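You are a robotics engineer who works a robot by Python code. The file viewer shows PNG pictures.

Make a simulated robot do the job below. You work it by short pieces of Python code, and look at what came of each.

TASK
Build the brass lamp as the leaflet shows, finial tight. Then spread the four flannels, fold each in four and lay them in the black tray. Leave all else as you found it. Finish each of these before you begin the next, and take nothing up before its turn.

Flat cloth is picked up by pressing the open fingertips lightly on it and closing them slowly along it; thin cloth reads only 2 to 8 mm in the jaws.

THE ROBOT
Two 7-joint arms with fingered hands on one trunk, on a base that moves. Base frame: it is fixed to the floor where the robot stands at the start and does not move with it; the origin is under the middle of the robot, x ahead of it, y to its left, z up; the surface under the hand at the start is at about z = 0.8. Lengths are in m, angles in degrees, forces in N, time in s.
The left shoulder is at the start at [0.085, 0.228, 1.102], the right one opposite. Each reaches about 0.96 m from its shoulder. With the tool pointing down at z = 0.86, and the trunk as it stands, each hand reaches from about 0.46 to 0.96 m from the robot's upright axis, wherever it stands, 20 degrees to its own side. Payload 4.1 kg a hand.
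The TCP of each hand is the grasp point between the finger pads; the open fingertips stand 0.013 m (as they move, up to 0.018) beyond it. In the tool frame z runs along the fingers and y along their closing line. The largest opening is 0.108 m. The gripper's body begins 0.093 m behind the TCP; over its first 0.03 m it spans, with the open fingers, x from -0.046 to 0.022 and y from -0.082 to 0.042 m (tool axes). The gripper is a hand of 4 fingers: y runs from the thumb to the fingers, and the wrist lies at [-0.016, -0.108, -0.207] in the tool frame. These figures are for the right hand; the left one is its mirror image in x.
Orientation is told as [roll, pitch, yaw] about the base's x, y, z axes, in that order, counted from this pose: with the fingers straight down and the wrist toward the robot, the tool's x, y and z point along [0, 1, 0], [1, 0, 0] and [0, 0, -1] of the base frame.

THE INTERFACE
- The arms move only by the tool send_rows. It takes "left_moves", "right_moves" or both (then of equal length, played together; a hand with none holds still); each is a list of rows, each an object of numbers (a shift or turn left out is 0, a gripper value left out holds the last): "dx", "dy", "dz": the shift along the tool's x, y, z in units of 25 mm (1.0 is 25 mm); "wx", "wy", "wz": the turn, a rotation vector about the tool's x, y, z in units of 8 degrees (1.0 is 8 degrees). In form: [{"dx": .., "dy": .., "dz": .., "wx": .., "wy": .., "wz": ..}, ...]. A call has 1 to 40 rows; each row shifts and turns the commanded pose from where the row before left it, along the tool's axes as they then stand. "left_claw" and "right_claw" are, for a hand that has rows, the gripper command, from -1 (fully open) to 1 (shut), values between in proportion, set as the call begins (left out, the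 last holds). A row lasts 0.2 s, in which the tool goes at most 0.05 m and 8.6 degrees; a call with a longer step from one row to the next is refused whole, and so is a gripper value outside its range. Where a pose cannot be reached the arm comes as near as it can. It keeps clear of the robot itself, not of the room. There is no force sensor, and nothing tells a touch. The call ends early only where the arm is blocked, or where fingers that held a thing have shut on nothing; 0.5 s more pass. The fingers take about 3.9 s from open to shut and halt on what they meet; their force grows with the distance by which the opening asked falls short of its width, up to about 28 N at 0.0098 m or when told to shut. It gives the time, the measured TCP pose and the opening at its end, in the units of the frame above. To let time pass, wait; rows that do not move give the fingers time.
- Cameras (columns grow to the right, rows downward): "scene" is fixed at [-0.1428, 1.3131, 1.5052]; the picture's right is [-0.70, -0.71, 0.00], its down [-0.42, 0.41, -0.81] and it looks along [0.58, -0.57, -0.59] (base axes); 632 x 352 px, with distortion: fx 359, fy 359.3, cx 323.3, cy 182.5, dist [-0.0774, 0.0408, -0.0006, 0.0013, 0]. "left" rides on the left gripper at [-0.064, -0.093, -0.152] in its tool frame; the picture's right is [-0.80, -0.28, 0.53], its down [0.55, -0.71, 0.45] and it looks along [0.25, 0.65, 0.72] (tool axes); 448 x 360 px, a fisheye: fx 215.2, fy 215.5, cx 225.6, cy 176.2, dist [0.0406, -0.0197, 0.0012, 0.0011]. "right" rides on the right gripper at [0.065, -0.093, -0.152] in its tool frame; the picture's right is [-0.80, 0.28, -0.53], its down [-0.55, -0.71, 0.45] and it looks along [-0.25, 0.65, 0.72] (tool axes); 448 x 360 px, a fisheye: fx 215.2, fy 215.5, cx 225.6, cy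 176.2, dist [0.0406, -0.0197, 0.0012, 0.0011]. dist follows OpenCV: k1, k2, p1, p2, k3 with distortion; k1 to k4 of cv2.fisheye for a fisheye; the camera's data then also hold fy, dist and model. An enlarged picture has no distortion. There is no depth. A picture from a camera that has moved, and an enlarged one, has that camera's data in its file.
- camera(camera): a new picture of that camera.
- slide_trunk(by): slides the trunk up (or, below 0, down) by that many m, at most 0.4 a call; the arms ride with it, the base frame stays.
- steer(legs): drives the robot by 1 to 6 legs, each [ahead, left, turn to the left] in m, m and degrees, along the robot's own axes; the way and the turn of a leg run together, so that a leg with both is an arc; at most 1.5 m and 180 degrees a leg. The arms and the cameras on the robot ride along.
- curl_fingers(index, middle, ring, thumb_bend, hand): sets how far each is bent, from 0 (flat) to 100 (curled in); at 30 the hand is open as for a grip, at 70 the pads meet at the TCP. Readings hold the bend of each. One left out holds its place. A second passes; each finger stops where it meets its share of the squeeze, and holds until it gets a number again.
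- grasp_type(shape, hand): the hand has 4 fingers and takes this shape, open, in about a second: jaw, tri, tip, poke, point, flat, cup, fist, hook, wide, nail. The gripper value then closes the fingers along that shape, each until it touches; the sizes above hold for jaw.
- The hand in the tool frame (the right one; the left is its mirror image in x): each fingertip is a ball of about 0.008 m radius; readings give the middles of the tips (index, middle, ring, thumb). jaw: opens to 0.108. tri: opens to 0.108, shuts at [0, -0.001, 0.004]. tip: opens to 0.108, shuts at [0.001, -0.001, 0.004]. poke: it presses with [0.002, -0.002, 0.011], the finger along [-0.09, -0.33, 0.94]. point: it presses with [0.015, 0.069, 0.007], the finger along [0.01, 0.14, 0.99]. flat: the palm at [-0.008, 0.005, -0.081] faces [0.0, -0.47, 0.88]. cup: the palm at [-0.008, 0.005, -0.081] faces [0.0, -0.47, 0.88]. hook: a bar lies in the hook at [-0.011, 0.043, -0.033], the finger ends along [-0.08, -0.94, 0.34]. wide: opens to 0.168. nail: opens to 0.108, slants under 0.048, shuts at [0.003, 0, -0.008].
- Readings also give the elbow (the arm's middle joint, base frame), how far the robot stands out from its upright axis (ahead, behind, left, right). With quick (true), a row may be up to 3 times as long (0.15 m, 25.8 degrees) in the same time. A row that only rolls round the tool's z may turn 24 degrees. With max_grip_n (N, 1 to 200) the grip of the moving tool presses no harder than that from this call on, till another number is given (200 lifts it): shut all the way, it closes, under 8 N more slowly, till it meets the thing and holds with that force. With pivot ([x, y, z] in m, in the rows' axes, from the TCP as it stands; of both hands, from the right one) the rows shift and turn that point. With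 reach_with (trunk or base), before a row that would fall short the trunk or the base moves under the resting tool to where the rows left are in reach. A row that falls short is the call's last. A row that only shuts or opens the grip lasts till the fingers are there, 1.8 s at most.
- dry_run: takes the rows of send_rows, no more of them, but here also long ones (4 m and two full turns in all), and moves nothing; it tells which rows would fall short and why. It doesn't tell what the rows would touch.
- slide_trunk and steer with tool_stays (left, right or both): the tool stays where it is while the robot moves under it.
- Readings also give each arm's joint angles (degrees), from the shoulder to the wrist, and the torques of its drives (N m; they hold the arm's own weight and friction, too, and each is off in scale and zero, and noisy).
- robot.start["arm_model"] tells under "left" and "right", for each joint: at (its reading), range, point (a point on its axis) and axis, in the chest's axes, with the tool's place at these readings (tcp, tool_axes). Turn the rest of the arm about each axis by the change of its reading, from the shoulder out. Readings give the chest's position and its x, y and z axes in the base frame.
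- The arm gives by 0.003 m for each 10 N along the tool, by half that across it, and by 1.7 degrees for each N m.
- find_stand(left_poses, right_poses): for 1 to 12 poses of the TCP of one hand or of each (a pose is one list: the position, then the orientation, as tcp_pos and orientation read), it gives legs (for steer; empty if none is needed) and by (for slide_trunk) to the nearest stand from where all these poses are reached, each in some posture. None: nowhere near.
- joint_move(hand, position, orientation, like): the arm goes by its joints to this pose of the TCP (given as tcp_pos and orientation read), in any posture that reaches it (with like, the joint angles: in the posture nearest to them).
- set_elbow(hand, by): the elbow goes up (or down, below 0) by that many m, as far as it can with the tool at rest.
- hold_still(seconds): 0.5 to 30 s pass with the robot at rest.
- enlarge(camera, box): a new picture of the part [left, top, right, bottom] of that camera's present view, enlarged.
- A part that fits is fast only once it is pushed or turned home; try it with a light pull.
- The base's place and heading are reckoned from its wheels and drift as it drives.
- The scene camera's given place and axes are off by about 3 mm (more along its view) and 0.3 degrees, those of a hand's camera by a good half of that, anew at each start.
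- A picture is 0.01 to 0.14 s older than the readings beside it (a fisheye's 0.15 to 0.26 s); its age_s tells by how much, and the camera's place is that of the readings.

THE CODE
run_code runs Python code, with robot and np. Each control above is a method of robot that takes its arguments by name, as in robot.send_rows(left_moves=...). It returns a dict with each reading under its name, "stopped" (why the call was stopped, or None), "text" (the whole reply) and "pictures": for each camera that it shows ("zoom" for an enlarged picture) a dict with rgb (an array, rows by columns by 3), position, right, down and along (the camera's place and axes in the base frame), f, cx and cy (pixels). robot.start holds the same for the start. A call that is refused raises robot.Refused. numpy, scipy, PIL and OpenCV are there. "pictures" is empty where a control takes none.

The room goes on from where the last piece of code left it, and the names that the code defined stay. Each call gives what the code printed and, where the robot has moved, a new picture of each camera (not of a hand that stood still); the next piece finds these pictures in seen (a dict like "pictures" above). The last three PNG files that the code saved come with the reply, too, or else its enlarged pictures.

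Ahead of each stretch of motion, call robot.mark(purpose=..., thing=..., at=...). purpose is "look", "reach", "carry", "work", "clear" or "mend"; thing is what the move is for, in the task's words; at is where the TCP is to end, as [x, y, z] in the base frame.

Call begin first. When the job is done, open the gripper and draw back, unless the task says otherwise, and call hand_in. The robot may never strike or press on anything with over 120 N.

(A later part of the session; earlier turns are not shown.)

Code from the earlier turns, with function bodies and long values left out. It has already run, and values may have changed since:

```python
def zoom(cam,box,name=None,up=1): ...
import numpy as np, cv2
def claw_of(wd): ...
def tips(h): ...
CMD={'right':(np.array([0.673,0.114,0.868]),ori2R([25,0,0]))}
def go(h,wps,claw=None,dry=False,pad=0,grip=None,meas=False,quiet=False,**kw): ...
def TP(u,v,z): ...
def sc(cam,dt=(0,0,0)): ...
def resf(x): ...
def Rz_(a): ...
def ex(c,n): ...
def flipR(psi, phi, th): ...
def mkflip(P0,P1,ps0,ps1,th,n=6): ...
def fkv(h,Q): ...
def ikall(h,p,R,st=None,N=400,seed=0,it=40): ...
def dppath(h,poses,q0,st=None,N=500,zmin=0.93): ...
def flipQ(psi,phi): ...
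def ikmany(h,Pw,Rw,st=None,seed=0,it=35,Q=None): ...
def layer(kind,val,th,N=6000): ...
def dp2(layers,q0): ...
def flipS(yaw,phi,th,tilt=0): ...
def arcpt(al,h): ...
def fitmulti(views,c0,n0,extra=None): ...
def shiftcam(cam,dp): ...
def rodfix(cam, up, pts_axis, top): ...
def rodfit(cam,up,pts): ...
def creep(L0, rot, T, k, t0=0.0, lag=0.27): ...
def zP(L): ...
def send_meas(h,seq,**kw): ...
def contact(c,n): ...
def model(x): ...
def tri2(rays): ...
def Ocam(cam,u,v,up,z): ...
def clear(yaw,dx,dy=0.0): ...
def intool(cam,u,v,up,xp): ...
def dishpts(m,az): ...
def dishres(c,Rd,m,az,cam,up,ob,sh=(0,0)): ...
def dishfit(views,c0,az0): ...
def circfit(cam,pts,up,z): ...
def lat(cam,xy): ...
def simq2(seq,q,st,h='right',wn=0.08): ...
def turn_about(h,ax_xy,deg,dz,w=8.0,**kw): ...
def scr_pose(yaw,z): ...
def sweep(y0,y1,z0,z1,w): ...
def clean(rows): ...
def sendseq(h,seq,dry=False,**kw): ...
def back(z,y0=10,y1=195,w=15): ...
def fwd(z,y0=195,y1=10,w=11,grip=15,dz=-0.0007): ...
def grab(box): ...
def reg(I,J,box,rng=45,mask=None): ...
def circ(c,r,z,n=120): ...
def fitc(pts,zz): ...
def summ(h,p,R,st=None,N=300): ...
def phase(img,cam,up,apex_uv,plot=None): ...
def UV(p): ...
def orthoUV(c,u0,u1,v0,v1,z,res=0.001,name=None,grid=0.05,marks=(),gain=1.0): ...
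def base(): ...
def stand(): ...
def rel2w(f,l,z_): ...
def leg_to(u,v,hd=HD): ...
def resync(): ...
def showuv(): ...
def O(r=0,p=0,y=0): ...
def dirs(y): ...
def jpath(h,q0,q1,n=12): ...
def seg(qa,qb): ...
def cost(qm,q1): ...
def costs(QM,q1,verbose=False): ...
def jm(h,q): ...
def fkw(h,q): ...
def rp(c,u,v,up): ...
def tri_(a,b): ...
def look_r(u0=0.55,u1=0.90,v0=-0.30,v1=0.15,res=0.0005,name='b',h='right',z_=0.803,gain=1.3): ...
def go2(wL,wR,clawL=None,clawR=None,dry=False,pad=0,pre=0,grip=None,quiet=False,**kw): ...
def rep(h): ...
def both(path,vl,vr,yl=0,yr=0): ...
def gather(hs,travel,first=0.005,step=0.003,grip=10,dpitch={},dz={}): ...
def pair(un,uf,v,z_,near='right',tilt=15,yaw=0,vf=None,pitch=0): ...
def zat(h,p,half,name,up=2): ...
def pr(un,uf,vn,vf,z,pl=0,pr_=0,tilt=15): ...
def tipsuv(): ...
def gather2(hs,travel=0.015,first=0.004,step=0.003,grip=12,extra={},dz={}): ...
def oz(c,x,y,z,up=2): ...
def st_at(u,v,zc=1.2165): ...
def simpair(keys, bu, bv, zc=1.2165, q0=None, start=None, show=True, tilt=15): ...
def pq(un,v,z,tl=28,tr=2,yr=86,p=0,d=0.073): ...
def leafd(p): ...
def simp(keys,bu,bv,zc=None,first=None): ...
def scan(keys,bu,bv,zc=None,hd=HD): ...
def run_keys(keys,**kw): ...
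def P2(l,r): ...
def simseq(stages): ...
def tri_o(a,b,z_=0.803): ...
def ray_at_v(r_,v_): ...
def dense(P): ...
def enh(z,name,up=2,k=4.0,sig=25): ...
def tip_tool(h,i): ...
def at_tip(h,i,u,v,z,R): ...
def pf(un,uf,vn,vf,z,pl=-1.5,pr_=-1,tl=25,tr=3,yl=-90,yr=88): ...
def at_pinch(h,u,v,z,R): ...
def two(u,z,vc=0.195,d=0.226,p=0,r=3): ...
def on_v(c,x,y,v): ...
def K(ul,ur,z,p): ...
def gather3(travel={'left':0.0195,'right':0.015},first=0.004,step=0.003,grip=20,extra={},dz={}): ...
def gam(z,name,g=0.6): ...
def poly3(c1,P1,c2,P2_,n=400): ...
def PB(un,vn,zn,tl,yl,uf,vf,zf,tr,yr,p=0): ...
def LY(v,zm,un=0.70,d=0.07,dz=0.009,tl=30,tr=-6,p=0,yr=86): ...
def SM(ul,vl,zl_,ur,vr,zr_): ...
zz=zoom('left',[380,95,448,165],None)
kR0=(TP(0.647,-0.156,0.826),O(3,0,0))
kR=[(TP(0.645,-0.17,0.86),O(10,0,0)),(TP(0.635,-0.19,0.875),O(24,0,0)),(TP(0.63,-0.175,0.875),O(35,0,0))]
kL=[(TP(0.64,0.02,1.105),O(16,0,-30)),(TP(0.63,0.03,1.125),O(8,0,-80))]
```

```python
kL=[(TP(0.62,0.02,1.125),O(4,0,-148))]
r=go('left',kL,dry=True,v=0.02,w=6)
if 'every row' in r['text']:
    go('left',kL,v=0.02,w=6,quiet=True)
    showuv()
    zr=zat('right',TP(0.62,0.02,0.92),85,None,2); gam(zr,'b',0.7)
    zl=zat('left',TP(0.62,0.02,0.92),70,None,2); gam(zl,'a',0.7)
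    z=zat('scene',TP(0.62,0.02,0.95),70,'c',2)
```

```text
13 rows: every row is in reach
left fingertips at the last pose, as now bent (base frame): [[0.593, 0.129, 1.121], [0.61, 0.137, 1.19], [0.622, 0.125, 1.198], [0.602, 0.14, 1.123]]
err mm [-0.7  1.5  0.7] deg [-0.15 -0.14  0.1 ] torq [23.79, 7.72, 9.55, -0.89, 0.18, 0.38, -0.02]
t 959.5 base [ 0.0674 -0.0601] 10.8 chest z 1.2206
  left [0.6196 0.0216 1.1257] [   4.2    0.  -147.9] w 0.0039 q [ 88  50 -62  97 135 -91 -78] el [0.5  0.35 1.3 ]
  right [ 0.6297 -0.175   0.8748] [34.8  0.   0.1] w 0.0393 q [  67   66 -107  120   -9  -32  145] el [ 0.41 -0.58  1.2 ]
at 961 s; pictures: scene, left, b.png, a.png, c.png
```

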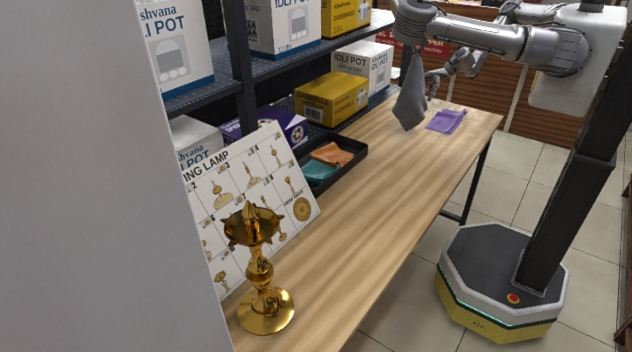

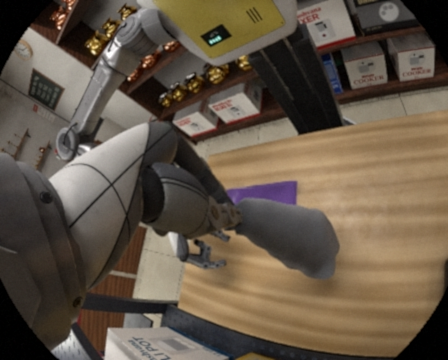

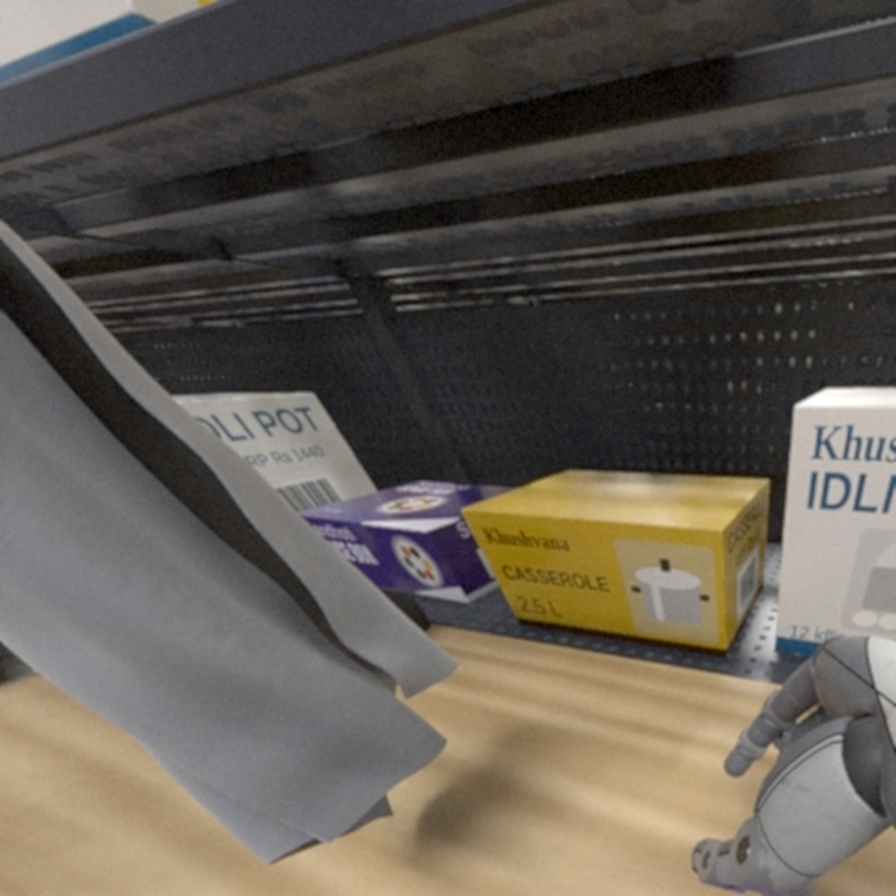

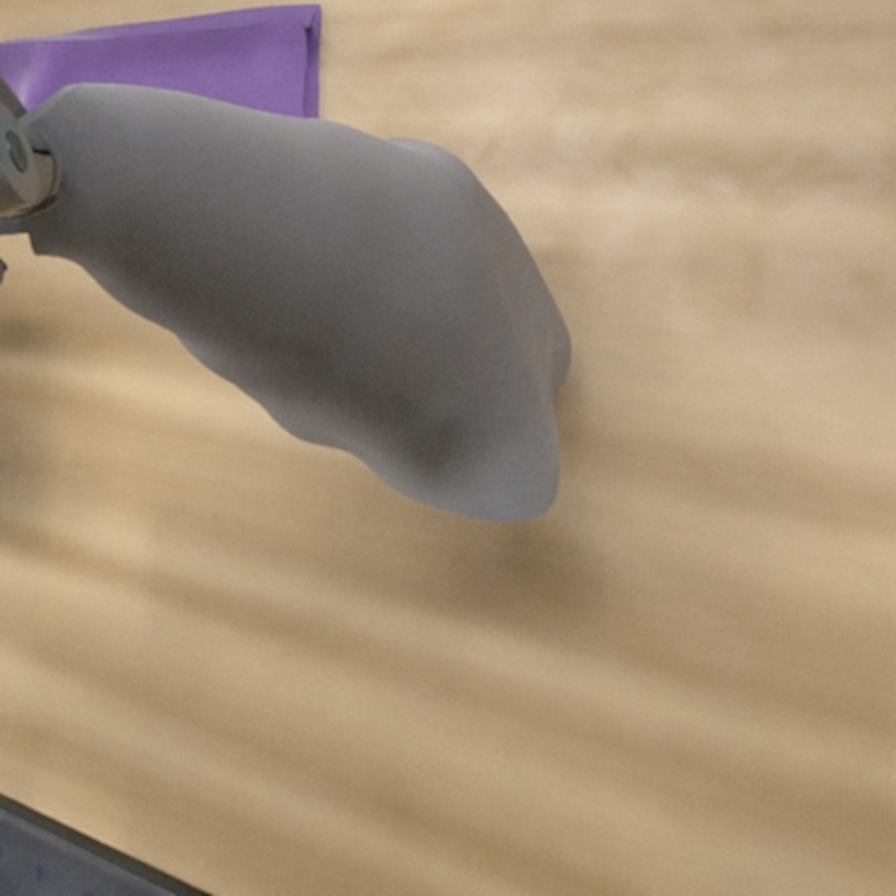

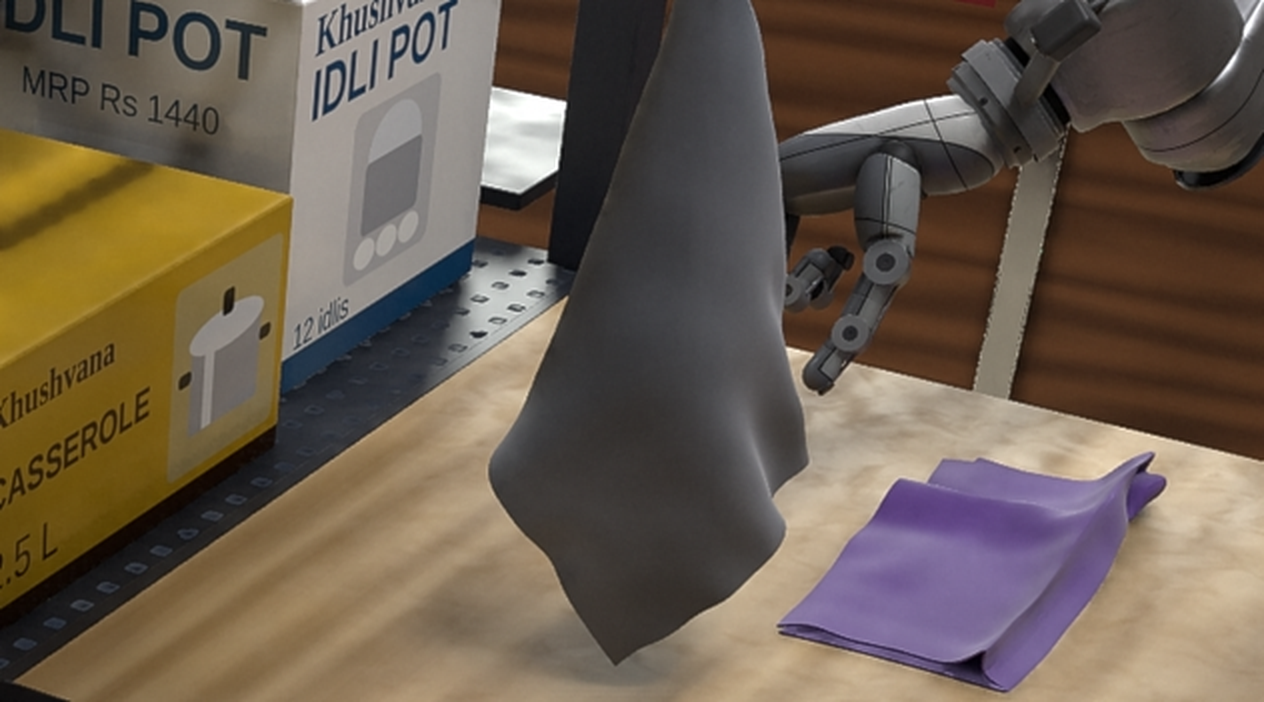

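```python
o=rp(zr,445,742,2); pl=np.mean(np.array(tips('left'))[[0,3]],0)
for t in np.arange(0.22,0.32,0.01):
    X=o[0]+t*o[1]; print(round(t,2),np.round(UV(X),3),round(np.linalg.norm(X-pl),3))
X=o[0]+0.26*o[1]
zr1=zat('right',X,32,None,2); gam(zr1,'b',0.7); enh(zr1,'a',k=3)
print(tri_(rp(zr,445,742,2),rp(sc(z,dt=tuple(TP(-0.002,0.017,0.004))),808,462,2)))
```

```text
0.22 [ 0.602 -0.039  0.912] 0.218
0.23 [ 0.606 -0.031  0.907] 0.222
0.24 [ 0.608 -0.024  0.901] 0.226
0.25 [ 0.612 -0.016  0.896] 0.23
0.26 [ 0.614 -0.008  0.89 ] 0.234
0.27 [ 0.617 -0.     0.884] 0.239
0.28 [0.62  0.007 0.879] 0.245
0.29 [0.623 0.015 0.873] 0.25
0.3 [0.626 0.023 0.867] 0.256
0.31 [0.629 0.03  0.862] 0.262
(array([ 0.5776, -0.0471,  0.9037]), np.float64(26.2))
at 961 s; pictures: b.png, a.png
```

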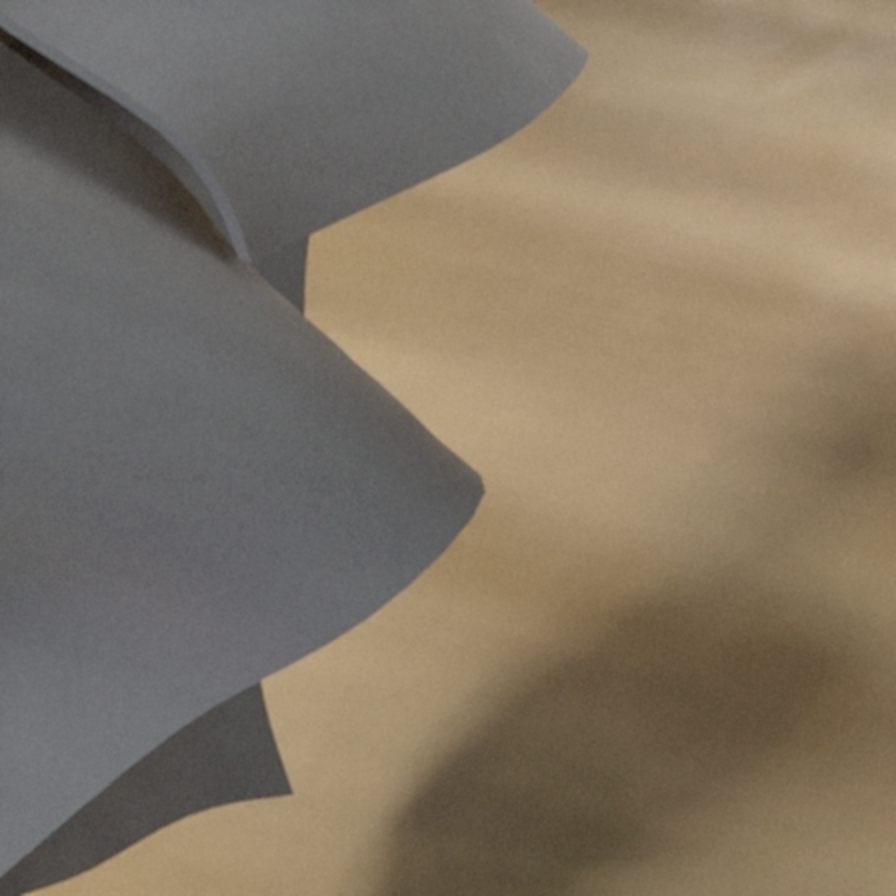

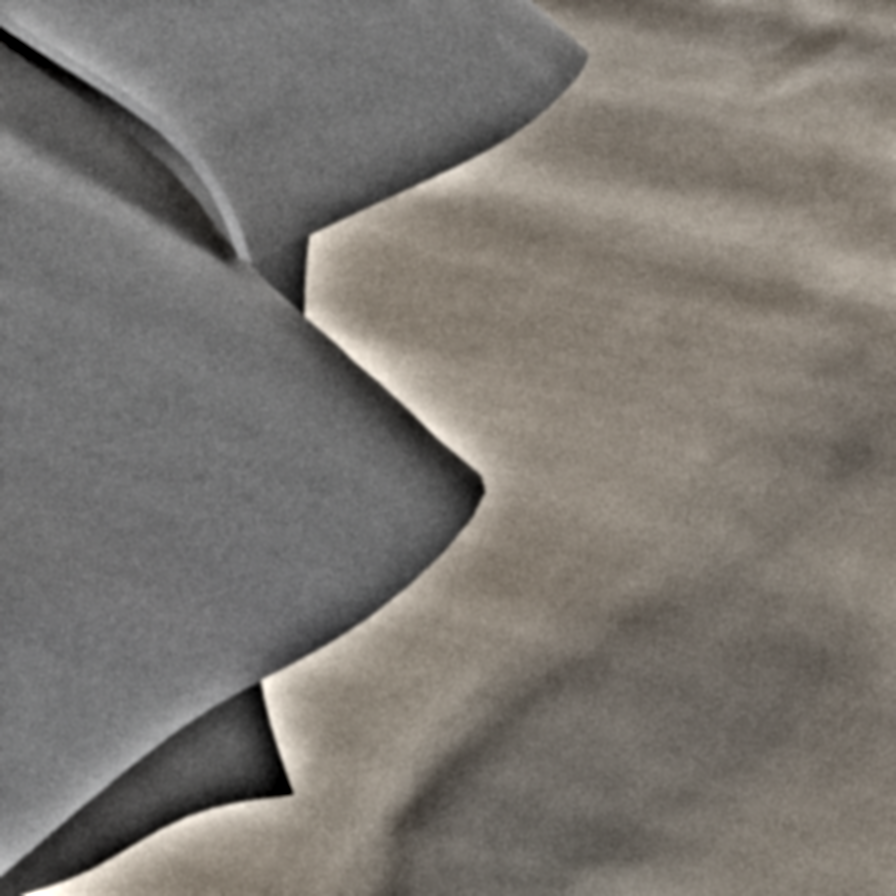

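```python
kL=[(TP(0.625,0.0,1.115),O(4,0,-148)),(TP(0.63,0.05,1.075),O(4,0,-142)),(TP(0.635,0.13,1.01),O(4,0,-130)),(TP(0.635,0.20,0.945),O(4,0,-118))]
kL=kL[1:]
r=go('left',kL,dry=True,v=0.02,w=6)
if 'every row' in r['text']:
    go('left',kL,v=0.02,w=6,blend=0.02,quiet=True)
    showuv()
    zr=zat('right',TP(0.62,0.07,0.84),70,None,2); gam(zr,'b',0.7)
    zl=zat('left',TP(0.62,0.08,0.83),90,None,2); gam(zl,'a',0.7)
    z=zat('scene',TP(0.62,0.08,0.85),55,'c',2)
```

```text
14 rows: every row is in reach
left fingertips at the last pose, as now bent (base frame): [[0.58, 0.304, 0.942], [0.591, 0.32, 1.01], [0.608, 0.315, 1.018], [0.582, 0.317, 0.943]]
err mm [0.2 1.7 0.9] deg [ 0.13  0.07 -0.1 ] torq [20.23, 11.03, 10.43, 0.56, 0.12, 0.39, -0.09]
t 965.0 base [ 0.0674 -0.0601] 10.8 chest z 1.221
  left [0.6355 0.2017 0.9459] [   3.9    0.1 -118.1] w 0.0036 q [ 67  69 -69 103 124 -70 -81] el [0.4  0.48 1.23]
  right [ 0.6298 -0.1744  0.8747] [34.7  0.   0.1] w 0.0393 q [  67   65 -107  120   -9  -32  145] el [ 0.41 -0.58  1.2 ]
at 965 s; pictures: scene, left, b.png, a.png, c.png
```

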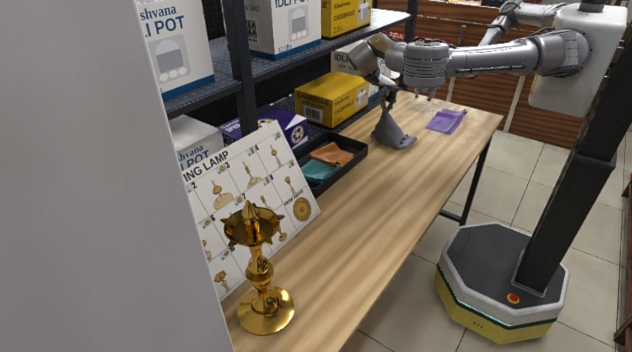

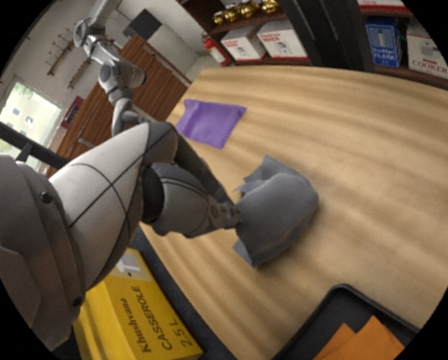

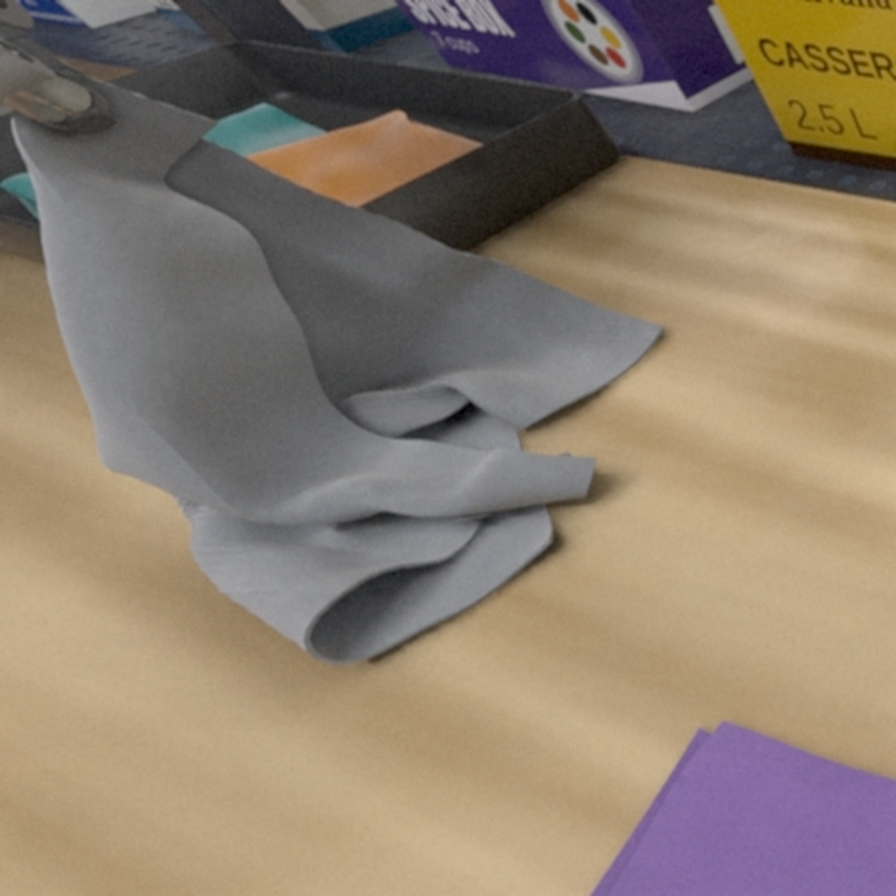

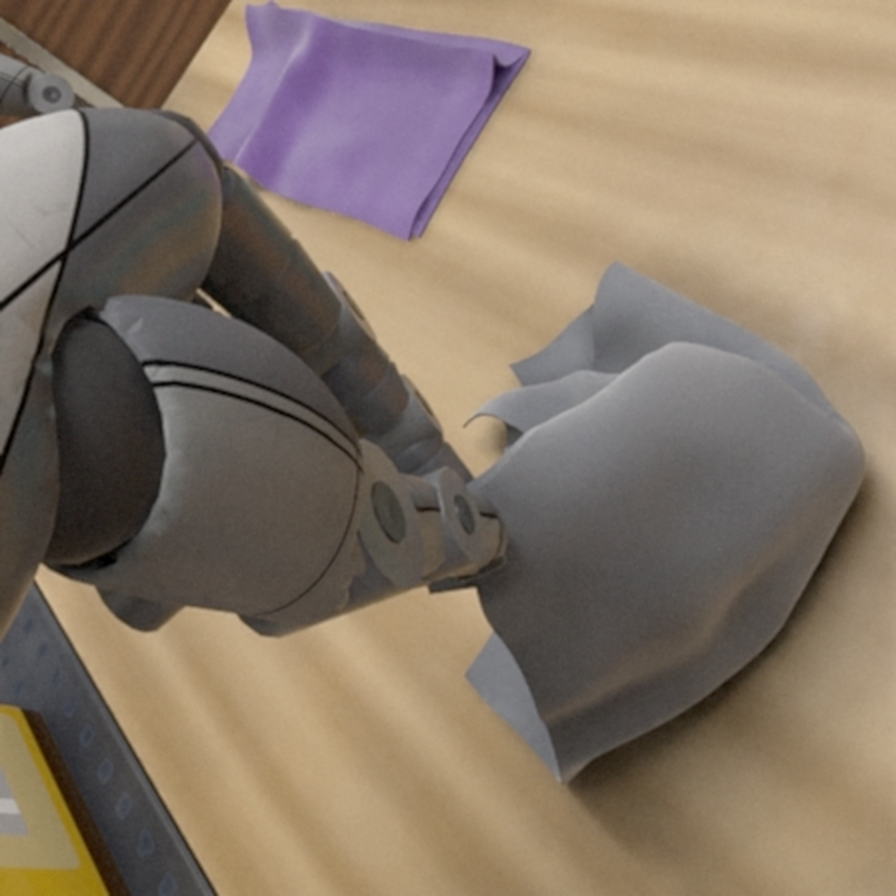

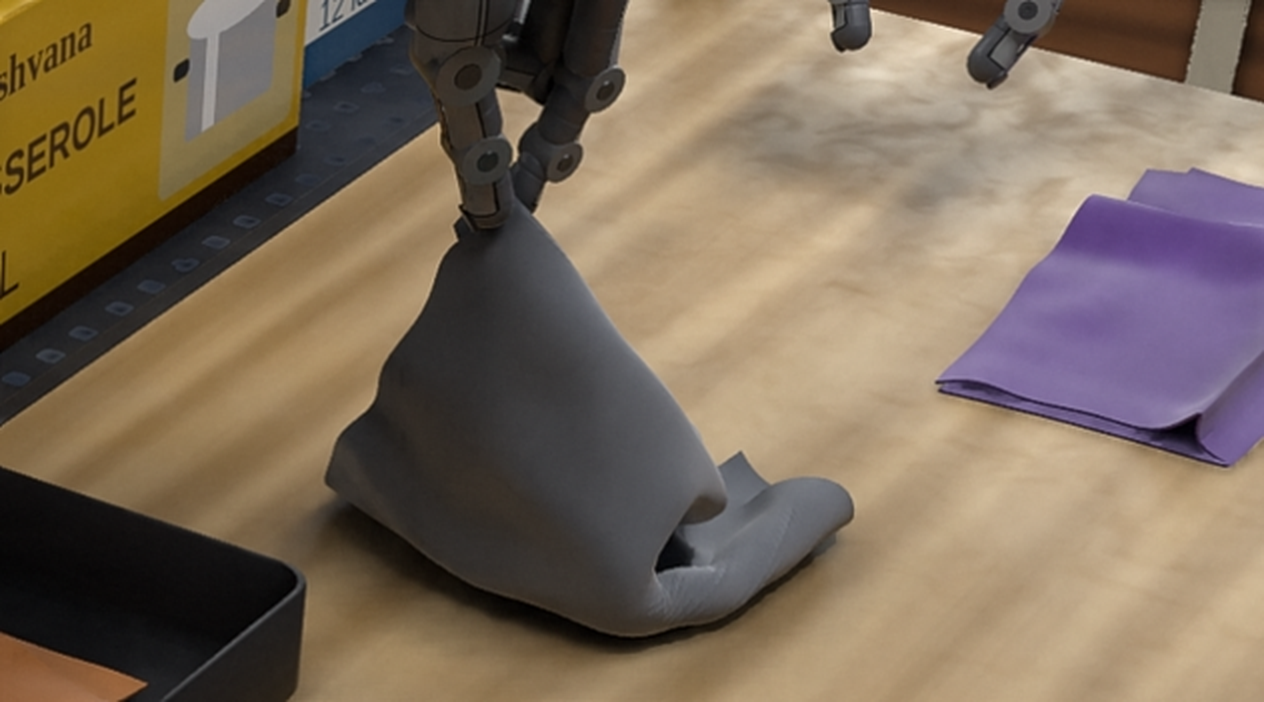

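```python
print(tri_(rp(zr,595,460,2),rp(zl,485,410,2)), tri_(rp(zr,567,454,2),rp(zl,464,426,2)), tri_(rp(zr,552,542,2),rp(zl,511,365,2)), tri_(rp(zr,663,327,2),rp(zl,467,675,2)))
XA=TP(*tri_(rp(zr,595,460,2),rp(zl,485,410,2))[0])
zr1=zat('right',XA,24,None,2); enh(zr1,'b',k=2.5)
zl1=zat('left',XA,24,None,2); enh(zl1,'a',k=2.5)
```

```text
(array([0.61  , 0.0781, 0.8175]), np.float64(5.3)) (array([0.6132, 0.0817, 0.8249]), np.float64(1.2)) (array([0.584 , 0.0712, 0.8092]), np.float64(0.4)) (array([0.69  , 0.1293, 0.8077]), np.float64(1.8))
at 965 s; pictures: b.png, a.png
```

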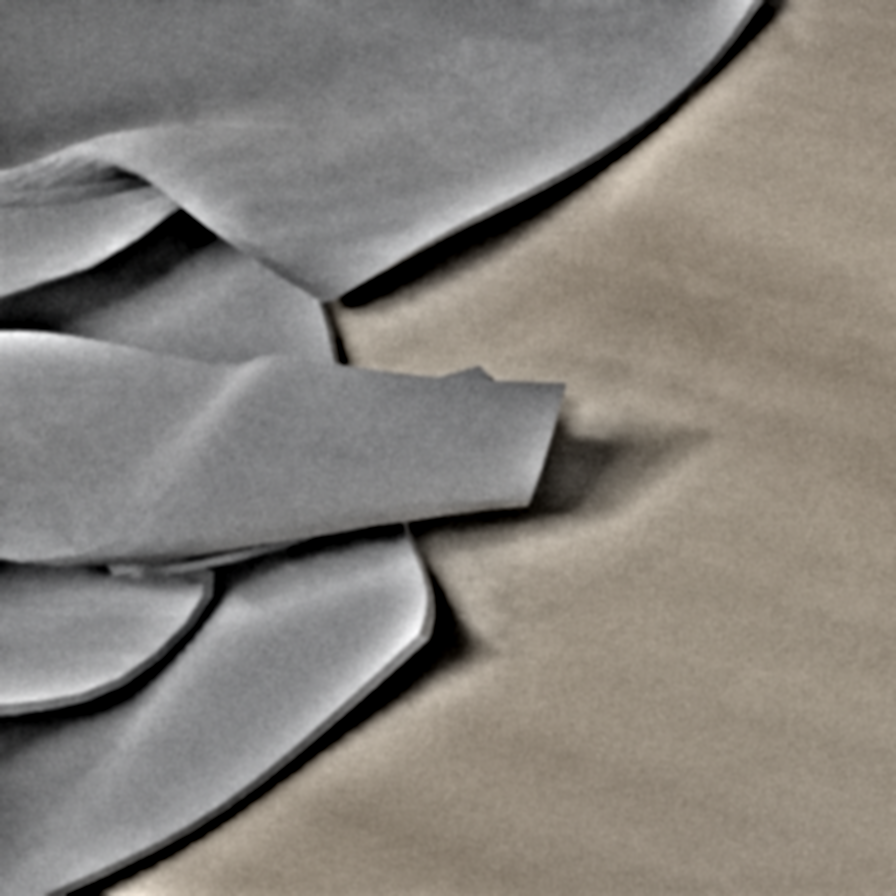

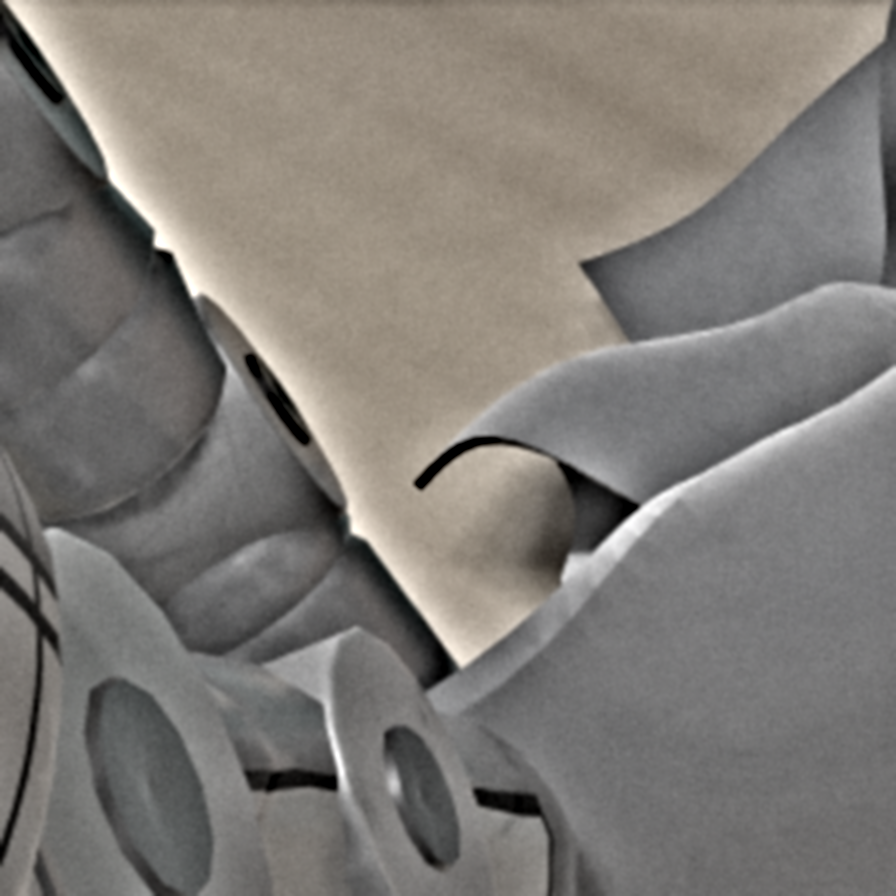

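```python
print('tip',tri_(rp(zr1,565,385,2),rp(zl1,418,487,2)))
r=poly3(zr1,[(565,385),(500,381),(430,374),(340,363),(255,357),(150,348)],zl1,[(418,487),(440,460),(470,438),(500,438),(540,450),(580,473),(640,505)])
for x in r: print('top edge',x)
r=poly3(zr1,[(528,505),(410,522),(290,542)],zl1,[(418,487),(440,455),(480,415),(540,375),(600,350),(700,332),(780,305),(840,283)])
for x in r: print('low',x)
print([oz(zr1,528,505,z_) for z_ in (0.805,0.81,0.815)])
print('shadow',oz(zr1,710,433,0.8005),oz(zr1,610,445,0.8005))
```

```text
tip (array([0.6154, 0.0763, 0.819 ]), np.float64(0.4))
top edge [(array([0.6154, 0.0763, 0.819 ]), np.float64(0.4), array([418., 487.]))]
top edge [(array([0.6126, 0.0802, 0.8228]), np.float64(0.0), array([432., 469.]))]
top edge [(array([0.6096, 0.0847, 0.8267]), np.float64(0.0), array([454., 450.]))]
top edge [(array([0.6064, 0.092 , 0.8305]), np.float64(0.0), array([496., 438.]))]
top edge [(array([0.6047, 0.1066, 0.8285]), np.float64(0.0), array([609., 488.]))]
top edge [(array([0.6028, 0.1147, 0.8327]), np.float64(2.0), array([640., 505.]))]
low [(array([0.6023, 0.0735, 0.8118]), np.float64(0.0), array([499., 402.]))]
low [(array([0.5952, 0.0816, 0.8152]), np.float64(0.0), array([565., 365.]))]
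low [(array([0.5884, 0.0916, 0.8168]), np.float64(0.0), array([653., 340.]))]
[array([0.6042, 0.082 , 0.805 ]), array([0.6028, 0.0758, 0.81  ]), array([0.6013, 0.0695, 0.815 ])]
shadow [0.6217 0.0733 0.8005] [0.6163 0.0852 0.8005]
at 965 s; pictures: none, as the robot has not moved
```

```python
RB=O(12,3,18)
pB=at_pinch('right',0.604,0.087,0.8215,RB)[0]
wp=[(TP(0.612,0.03,0.875),O(18,2,14)),(pB+np.array([0,0,0.028])+TP(0.002,-0.006,0),RB),(pB,RB)]
r=go('right',wp,dry=True,v=0.03,blend=0.015)
if 'every row' in r['text']:
    robot.mark(purpose='reach',thing='grey flannel',at=list(map(float,pB)))
    go('right',wp[:2],v=0.035,blend=0.015,claw=claw_of(0.03),quiet=True)
    go('right',wp[2:],v=0.012,quiet=True); tipsuv(); showuv()
    zr1=zat('right',pB,45,None,2); enh(zr1,'b',k=2.5)
    zl1=zat('left',pB,36,None,2); enh(zl1,'a',k=2.5)
```

```text
11 rows: every row is in reach
right fingertips at the last pose, as now bent (base frame): [[0.603, 0.215, 0.818], [0.587, 0.183, 0.872], [0.593, 0.164, 0.878], [0.555, 0.186, 0.822]]
err mm [-0.2  0.3 -1.5] deg [ 0.04  0.14 -0.11] torq [20.89, 5.6, 8.55, -1.68, -0.93, -0.1, 0.02]
err mm [-0.7  0.8 -1.6] deg [ 0.04  0.14 -0.01] torq [20.31, 5.76, 8.48, -1.29, -1.04, -0.21, 0.07]
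left index [0.6272 0.1895 0.9424] thumb [0.6319 0.2016 0.9435]
right index [0.6253 0.096  0.818 ] thumb [0.5844 0.0804 0.8221]
t 969.4 base [ 0.0674 -0.0601] 10.8 chest z 1.2215
  left [0.6352 0.2021 0.9458] [   4.     0.1 -118.1] w 0.0035 q [ 67  69 -69 103 124 -70 -81] el [0.4  0.48 1.23]
  right [0.6058 0.0878 0.8237] [12.1  3.1 18. ] w 0.029 q [  91   19 -118  105   27  -48  130] el [ 0.54 -0.28  1.23]
at 969 s; pictures: scene, right, b.png, a.png
```

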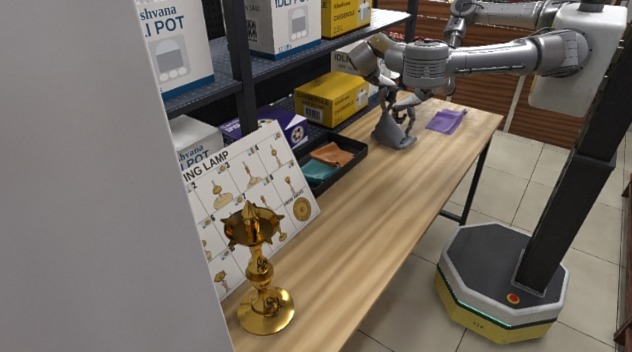

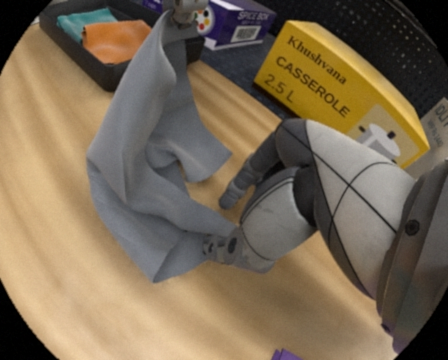

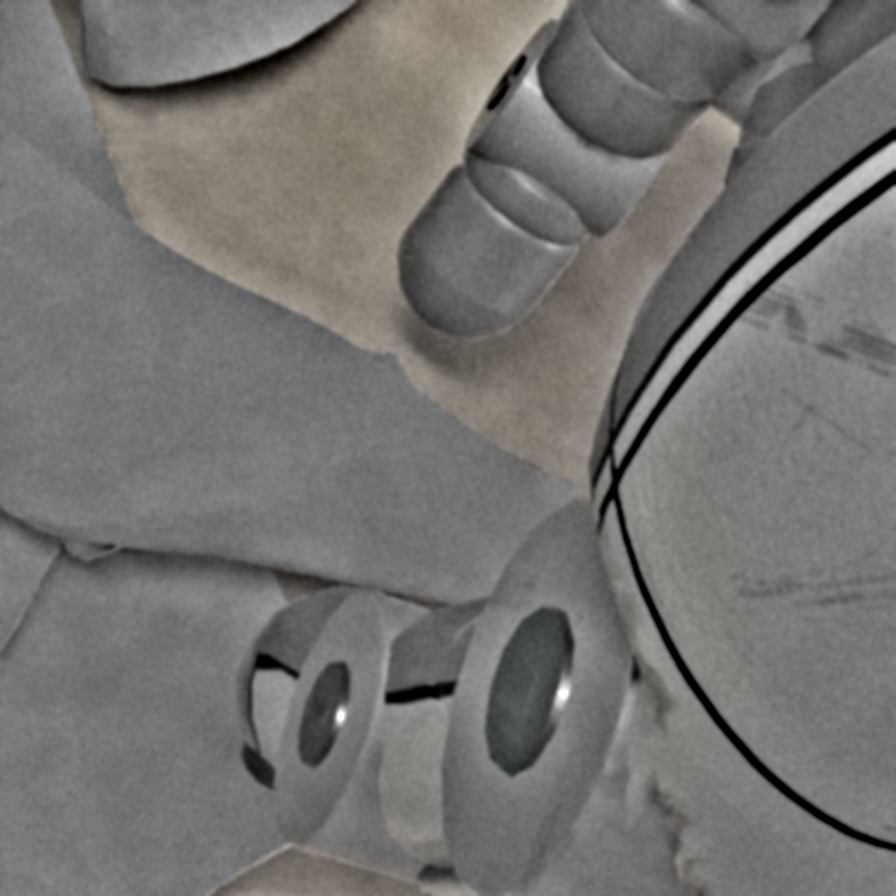

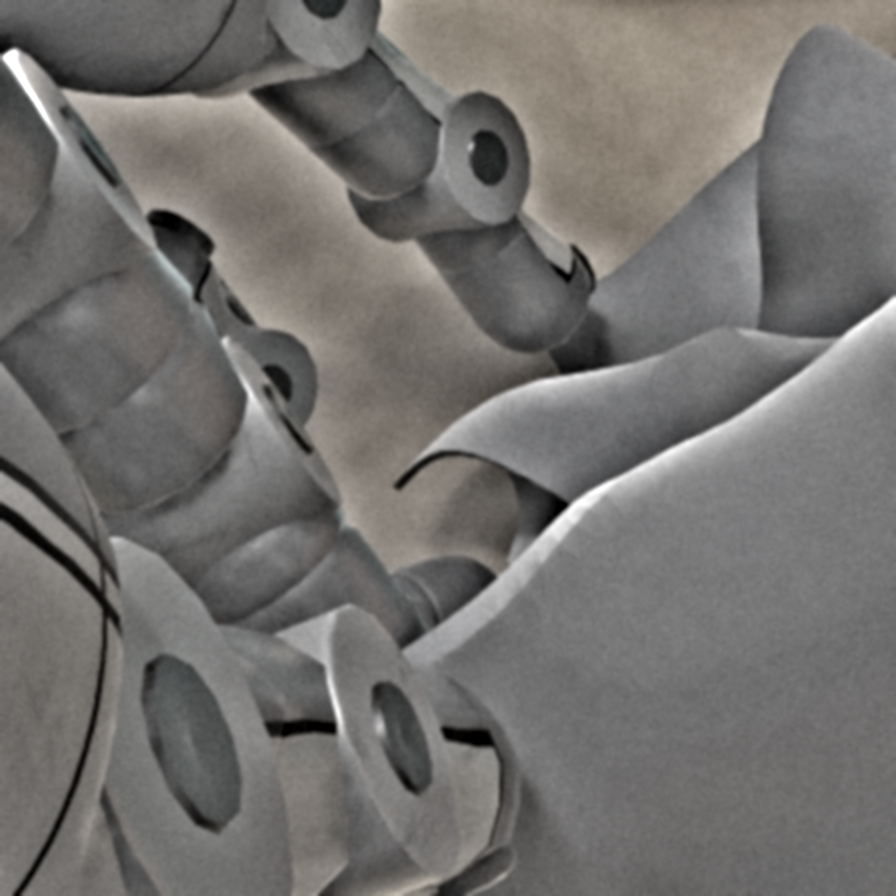

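```python
robot.mark(purpose='work',thing='grey flannel',at=list(map(float,TP(0.58,-0.083,1.075))))
go('right',[(CMD['right'][0]+np.array([0,0,0.001]),RB)],v=0.0005,claw=1,grip=14,pad=2,quiet=True); rep('right')
go('right',[(CMD['right'][0]+np.array([0,0,0.04])+TP(0,-0.008,0),RB)],v=0.015,quiet=True); rep('right')
zr1=zat('right',CMD['right'][0],55,None,2); gam(zr1,'b',0.7)
zl1=zat('left',CMD['right'][0],45,None,2); gam(zl1,'a',0.7)
```

```text
err mm [ 0.4  0.3 -1.4] deg [ 0.04  0.14 -0.11] torq [20.53, 5.22, 8.13, -1.15, -0.89, 0.0, 0.0]
t 972.5 right [0.6068 0.0871 0.8249] [12.1  3.1 17.9] err [ 0.5  0.2 -1.4] w 0.0 tq [20.53, 5.22, 8.13, -1.15] el [ 0.54 -0.28  1.23]
     tip y [0.0023, -0.0021, -0.0038, -0.0101] z [0.8213 0.8839 0.8883 0.8219]
err mm [ 0.3  0.6 -1.4] deg [ 0.09  0.05 -0.11] torq [21.32, 6.33, 8.7, -1.6, -0.87, -0.17, 0.06]
t 974.0 right [0.6068 0.0794 0.8649] [12.1  3.  17.9] err [ 0.4  0.5 -1.4] w 0.0 tq [21.32, 6.33, 8.7, -1.6] el [ 0.54 -0.29  1.26]
     tip y [0.0023, -0.0021, -0.0038, -0.0096] z [0.8613 0.9239 0.9283 0.8605]
at 974 s; pictures: scene, right, b.png, a.png
```

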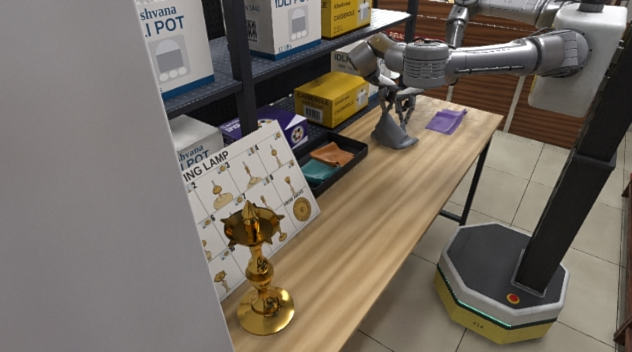

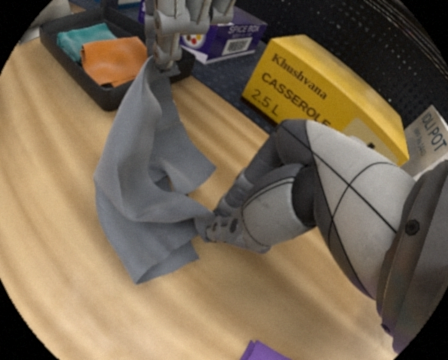

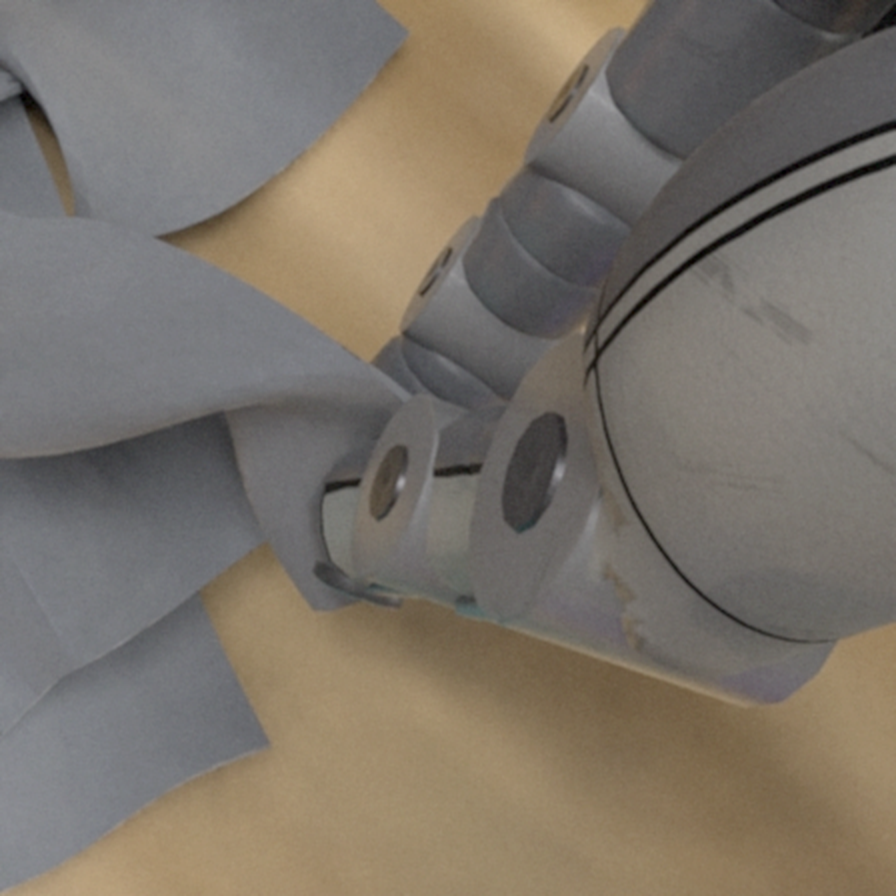

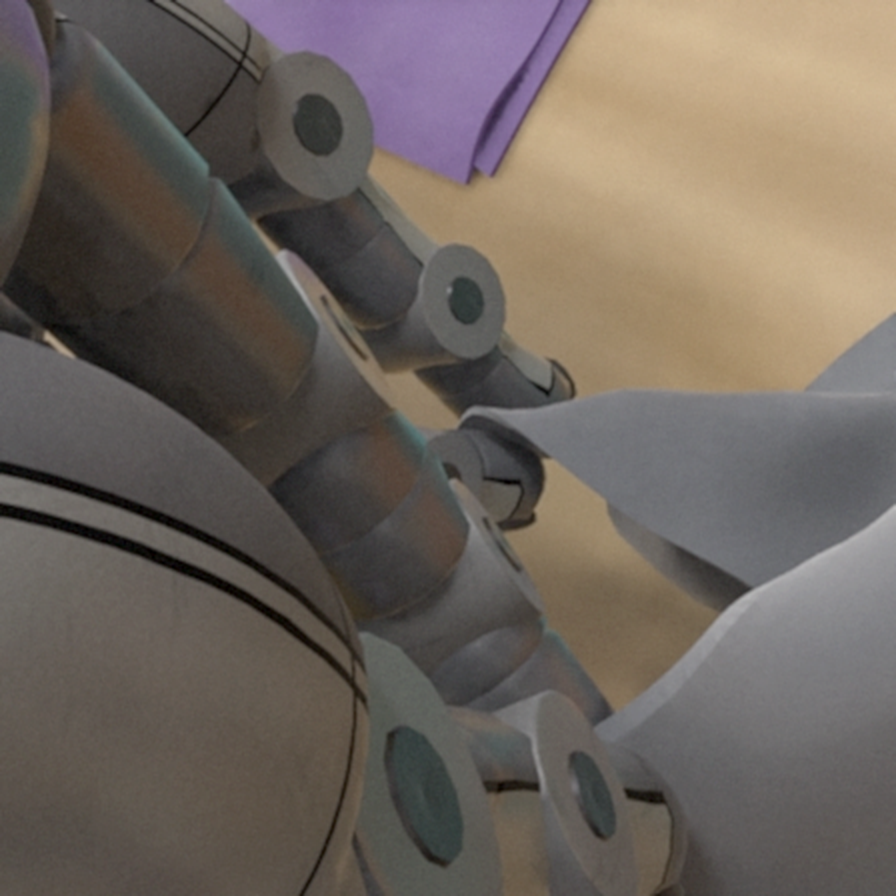

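```python
keys=[P2((0.625,0.185,0.985,2,0,-85),(0.60,0.03,0.93,8,1,12)),P2((0.605,0.16,1.025,-1,0,-40),(0.59,-0.035,1.02,5,0,5)),P2((0.575,0.132,1.05,-3,0,0),(0.582,-0.082,1.072,3,0,0))]
simseq([(0.0674,-0.0601,keys)])
if run_keys(keys,v=0.025,w=7,blend=0.02,dry=True):
    run_keys(keys,v=0.025,w=7,blend=0.02)
    showuv(); tipsuv()
    z=zat('scene',TP(0.58,0.03,0.93),70,'c',2)
    zr=zat('right',TP(0.58,0.03,0.95),120,None,2); gam(zr,'b',0.7)
    zl=zat('left',TP(0.58,0.03,0.95),120,None,2); gam(zl,'a',0.7)
```

```text
base 0.0674 -0.0601
   left [0.625 0.185 0.985] e 0.000 m 26 q [ 61.  77. -60. 118. 110. -54. -39.] el [0.36 0.5  1.24] wr [0.62 0.29 1.19]
   left [0.605 0.16  1.025] e 0.000 m 7 q [ 56.  81. -59. 137.  67. -52.  37.] el [0.33 0.52 1.24] wr [0.53 0.24 1.23]
   left [0.575 0.132 1.05 ] e 0.057 m 1 q [ 59.  72. -58. 143.  50. -88.  91.] el [0.38 0.49 1.21] wr [0.5  0.17 1.25]
   right [0.6  0.03 0.93] e 0.000 m 22 q [ 84.  31. -96. 122.  36. -73. 113.] el [ 0.54 -0.37  1.21] wr [ 0.51 -0.04  1.13]
   right [ 0.59  -0.035  1.02 ] e 0.000 m 10 q [ 87.  40. -87. 134.  47. -86. 114.] el [ 0.53 -0.42  1.26] wr [ 0.49 -0.08  1.22]
   right [ 0.582 -0.082  1.072] e 0.000 m 4 q [ 95.  48. -86. 140.  57. -87. 117.] el [ 0.51 -0.45  1.33] wr [ 0.47 -0.11  1.28]
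18 rows: left hand would fall short: row 17, 18 (row 17: joint 3, 4 at its end (1 is at the shoulder); short by 0.007 m and 5.0 degrees; another posture of the arm reaches the last pose; with reach_with the robot looks for a place from which the rows are in reach)
at 974 s; pictures: scene
```

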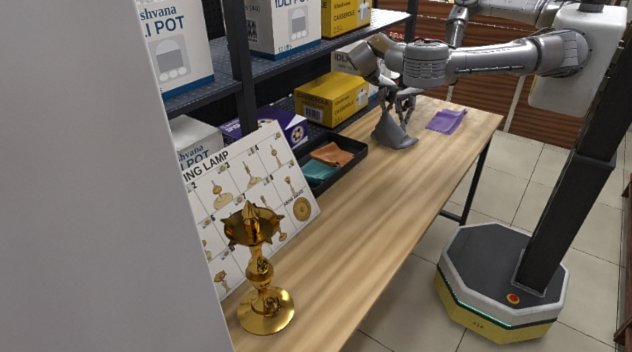

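```python
keys=[P2((0.635,0.185,0.985,2,2,-85),(0.61,0.03,0.93,8,3,12)),P2((0.625,0.16,1.025,-1,5,-40),(0.61,-0.035,1.02,5,6,5)),P2((0.61,0.132,1.05,-3,9,0),(0.617,-0.082,1.072,3,9,0))]
if run_keys(keys,v=0.025,w=7,blend=0.02,dry=True):
    robot.mark(purpose='work',thing='grey flannel',at=list(map(float,keys[-1][1][0])))
    run_keys(keys,v=0.025,w=7,blend=0.02)
    showuv(); tipsuv()
    z=zat('scene',TP(0.61,0.03,0.93),70,'c',2)
    zr=zat('right',TP(0.61,0.03,0.95),120,None,2); gam(zr,'b',0.7)
    zl=zat('left',TP(0.61,0.03,0.95),120,None,2); gam(zl,'a',0.7)
```

```text
19 rows: every row is in reach
t 978.6 left [0.61   0.1345 1.0503] [-2.9  8.9 -0.2] err [0.  2.5 0.3] w 0.0036 tq [17.4, 7.33, 8.84, -0.68] el [0.39 0.47 1.3 ]
     tip y [0.0151, -0.0023, -0.0038, 0.002] z [1.0438 1.1125 1.1195 1.0481]
t 978.6 right [ 0.6172 -0.0816  1.0709] [2.6 9.2 0. ] err [ 0.2  0.4 -1.1] w 0.0 tq [18.66, 4.0, 6.68, -5.23] el [ 0.45 -0.38  1.48]
     tip y [0.0022, -0.0021, -0.0038, -0.0096] z [1.0668 1.1323 1.14   1.0674]
t 978.6 base [ 0.0674 -0.0601] 10.8 chest z 1.2203
  left [0.61   0.1345 1.0503] [-2.9  8.9 -0.2] w 0.0036 q [ 81  74 -77 139  64 -75  89] el [0.39 0.47 1.3 ]
  right [ 0.6172 -0.0816  1.0709] [2.6 9.2 0. ] w 0.0 q [ 125   46 -118  130   72  -51  115] el [ 0.45 -0.38  1.48]
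left index [0.6243 0.1338 1.0438] thumb [0.6117 0.1316 1.0481]
right index [ 0.6188 -0.0783  1.0668] thumb [ 0.6069 -0.0809  1.0674]
at 980 s; pictures: scene, right, left, c.png, b.png, a.png
```

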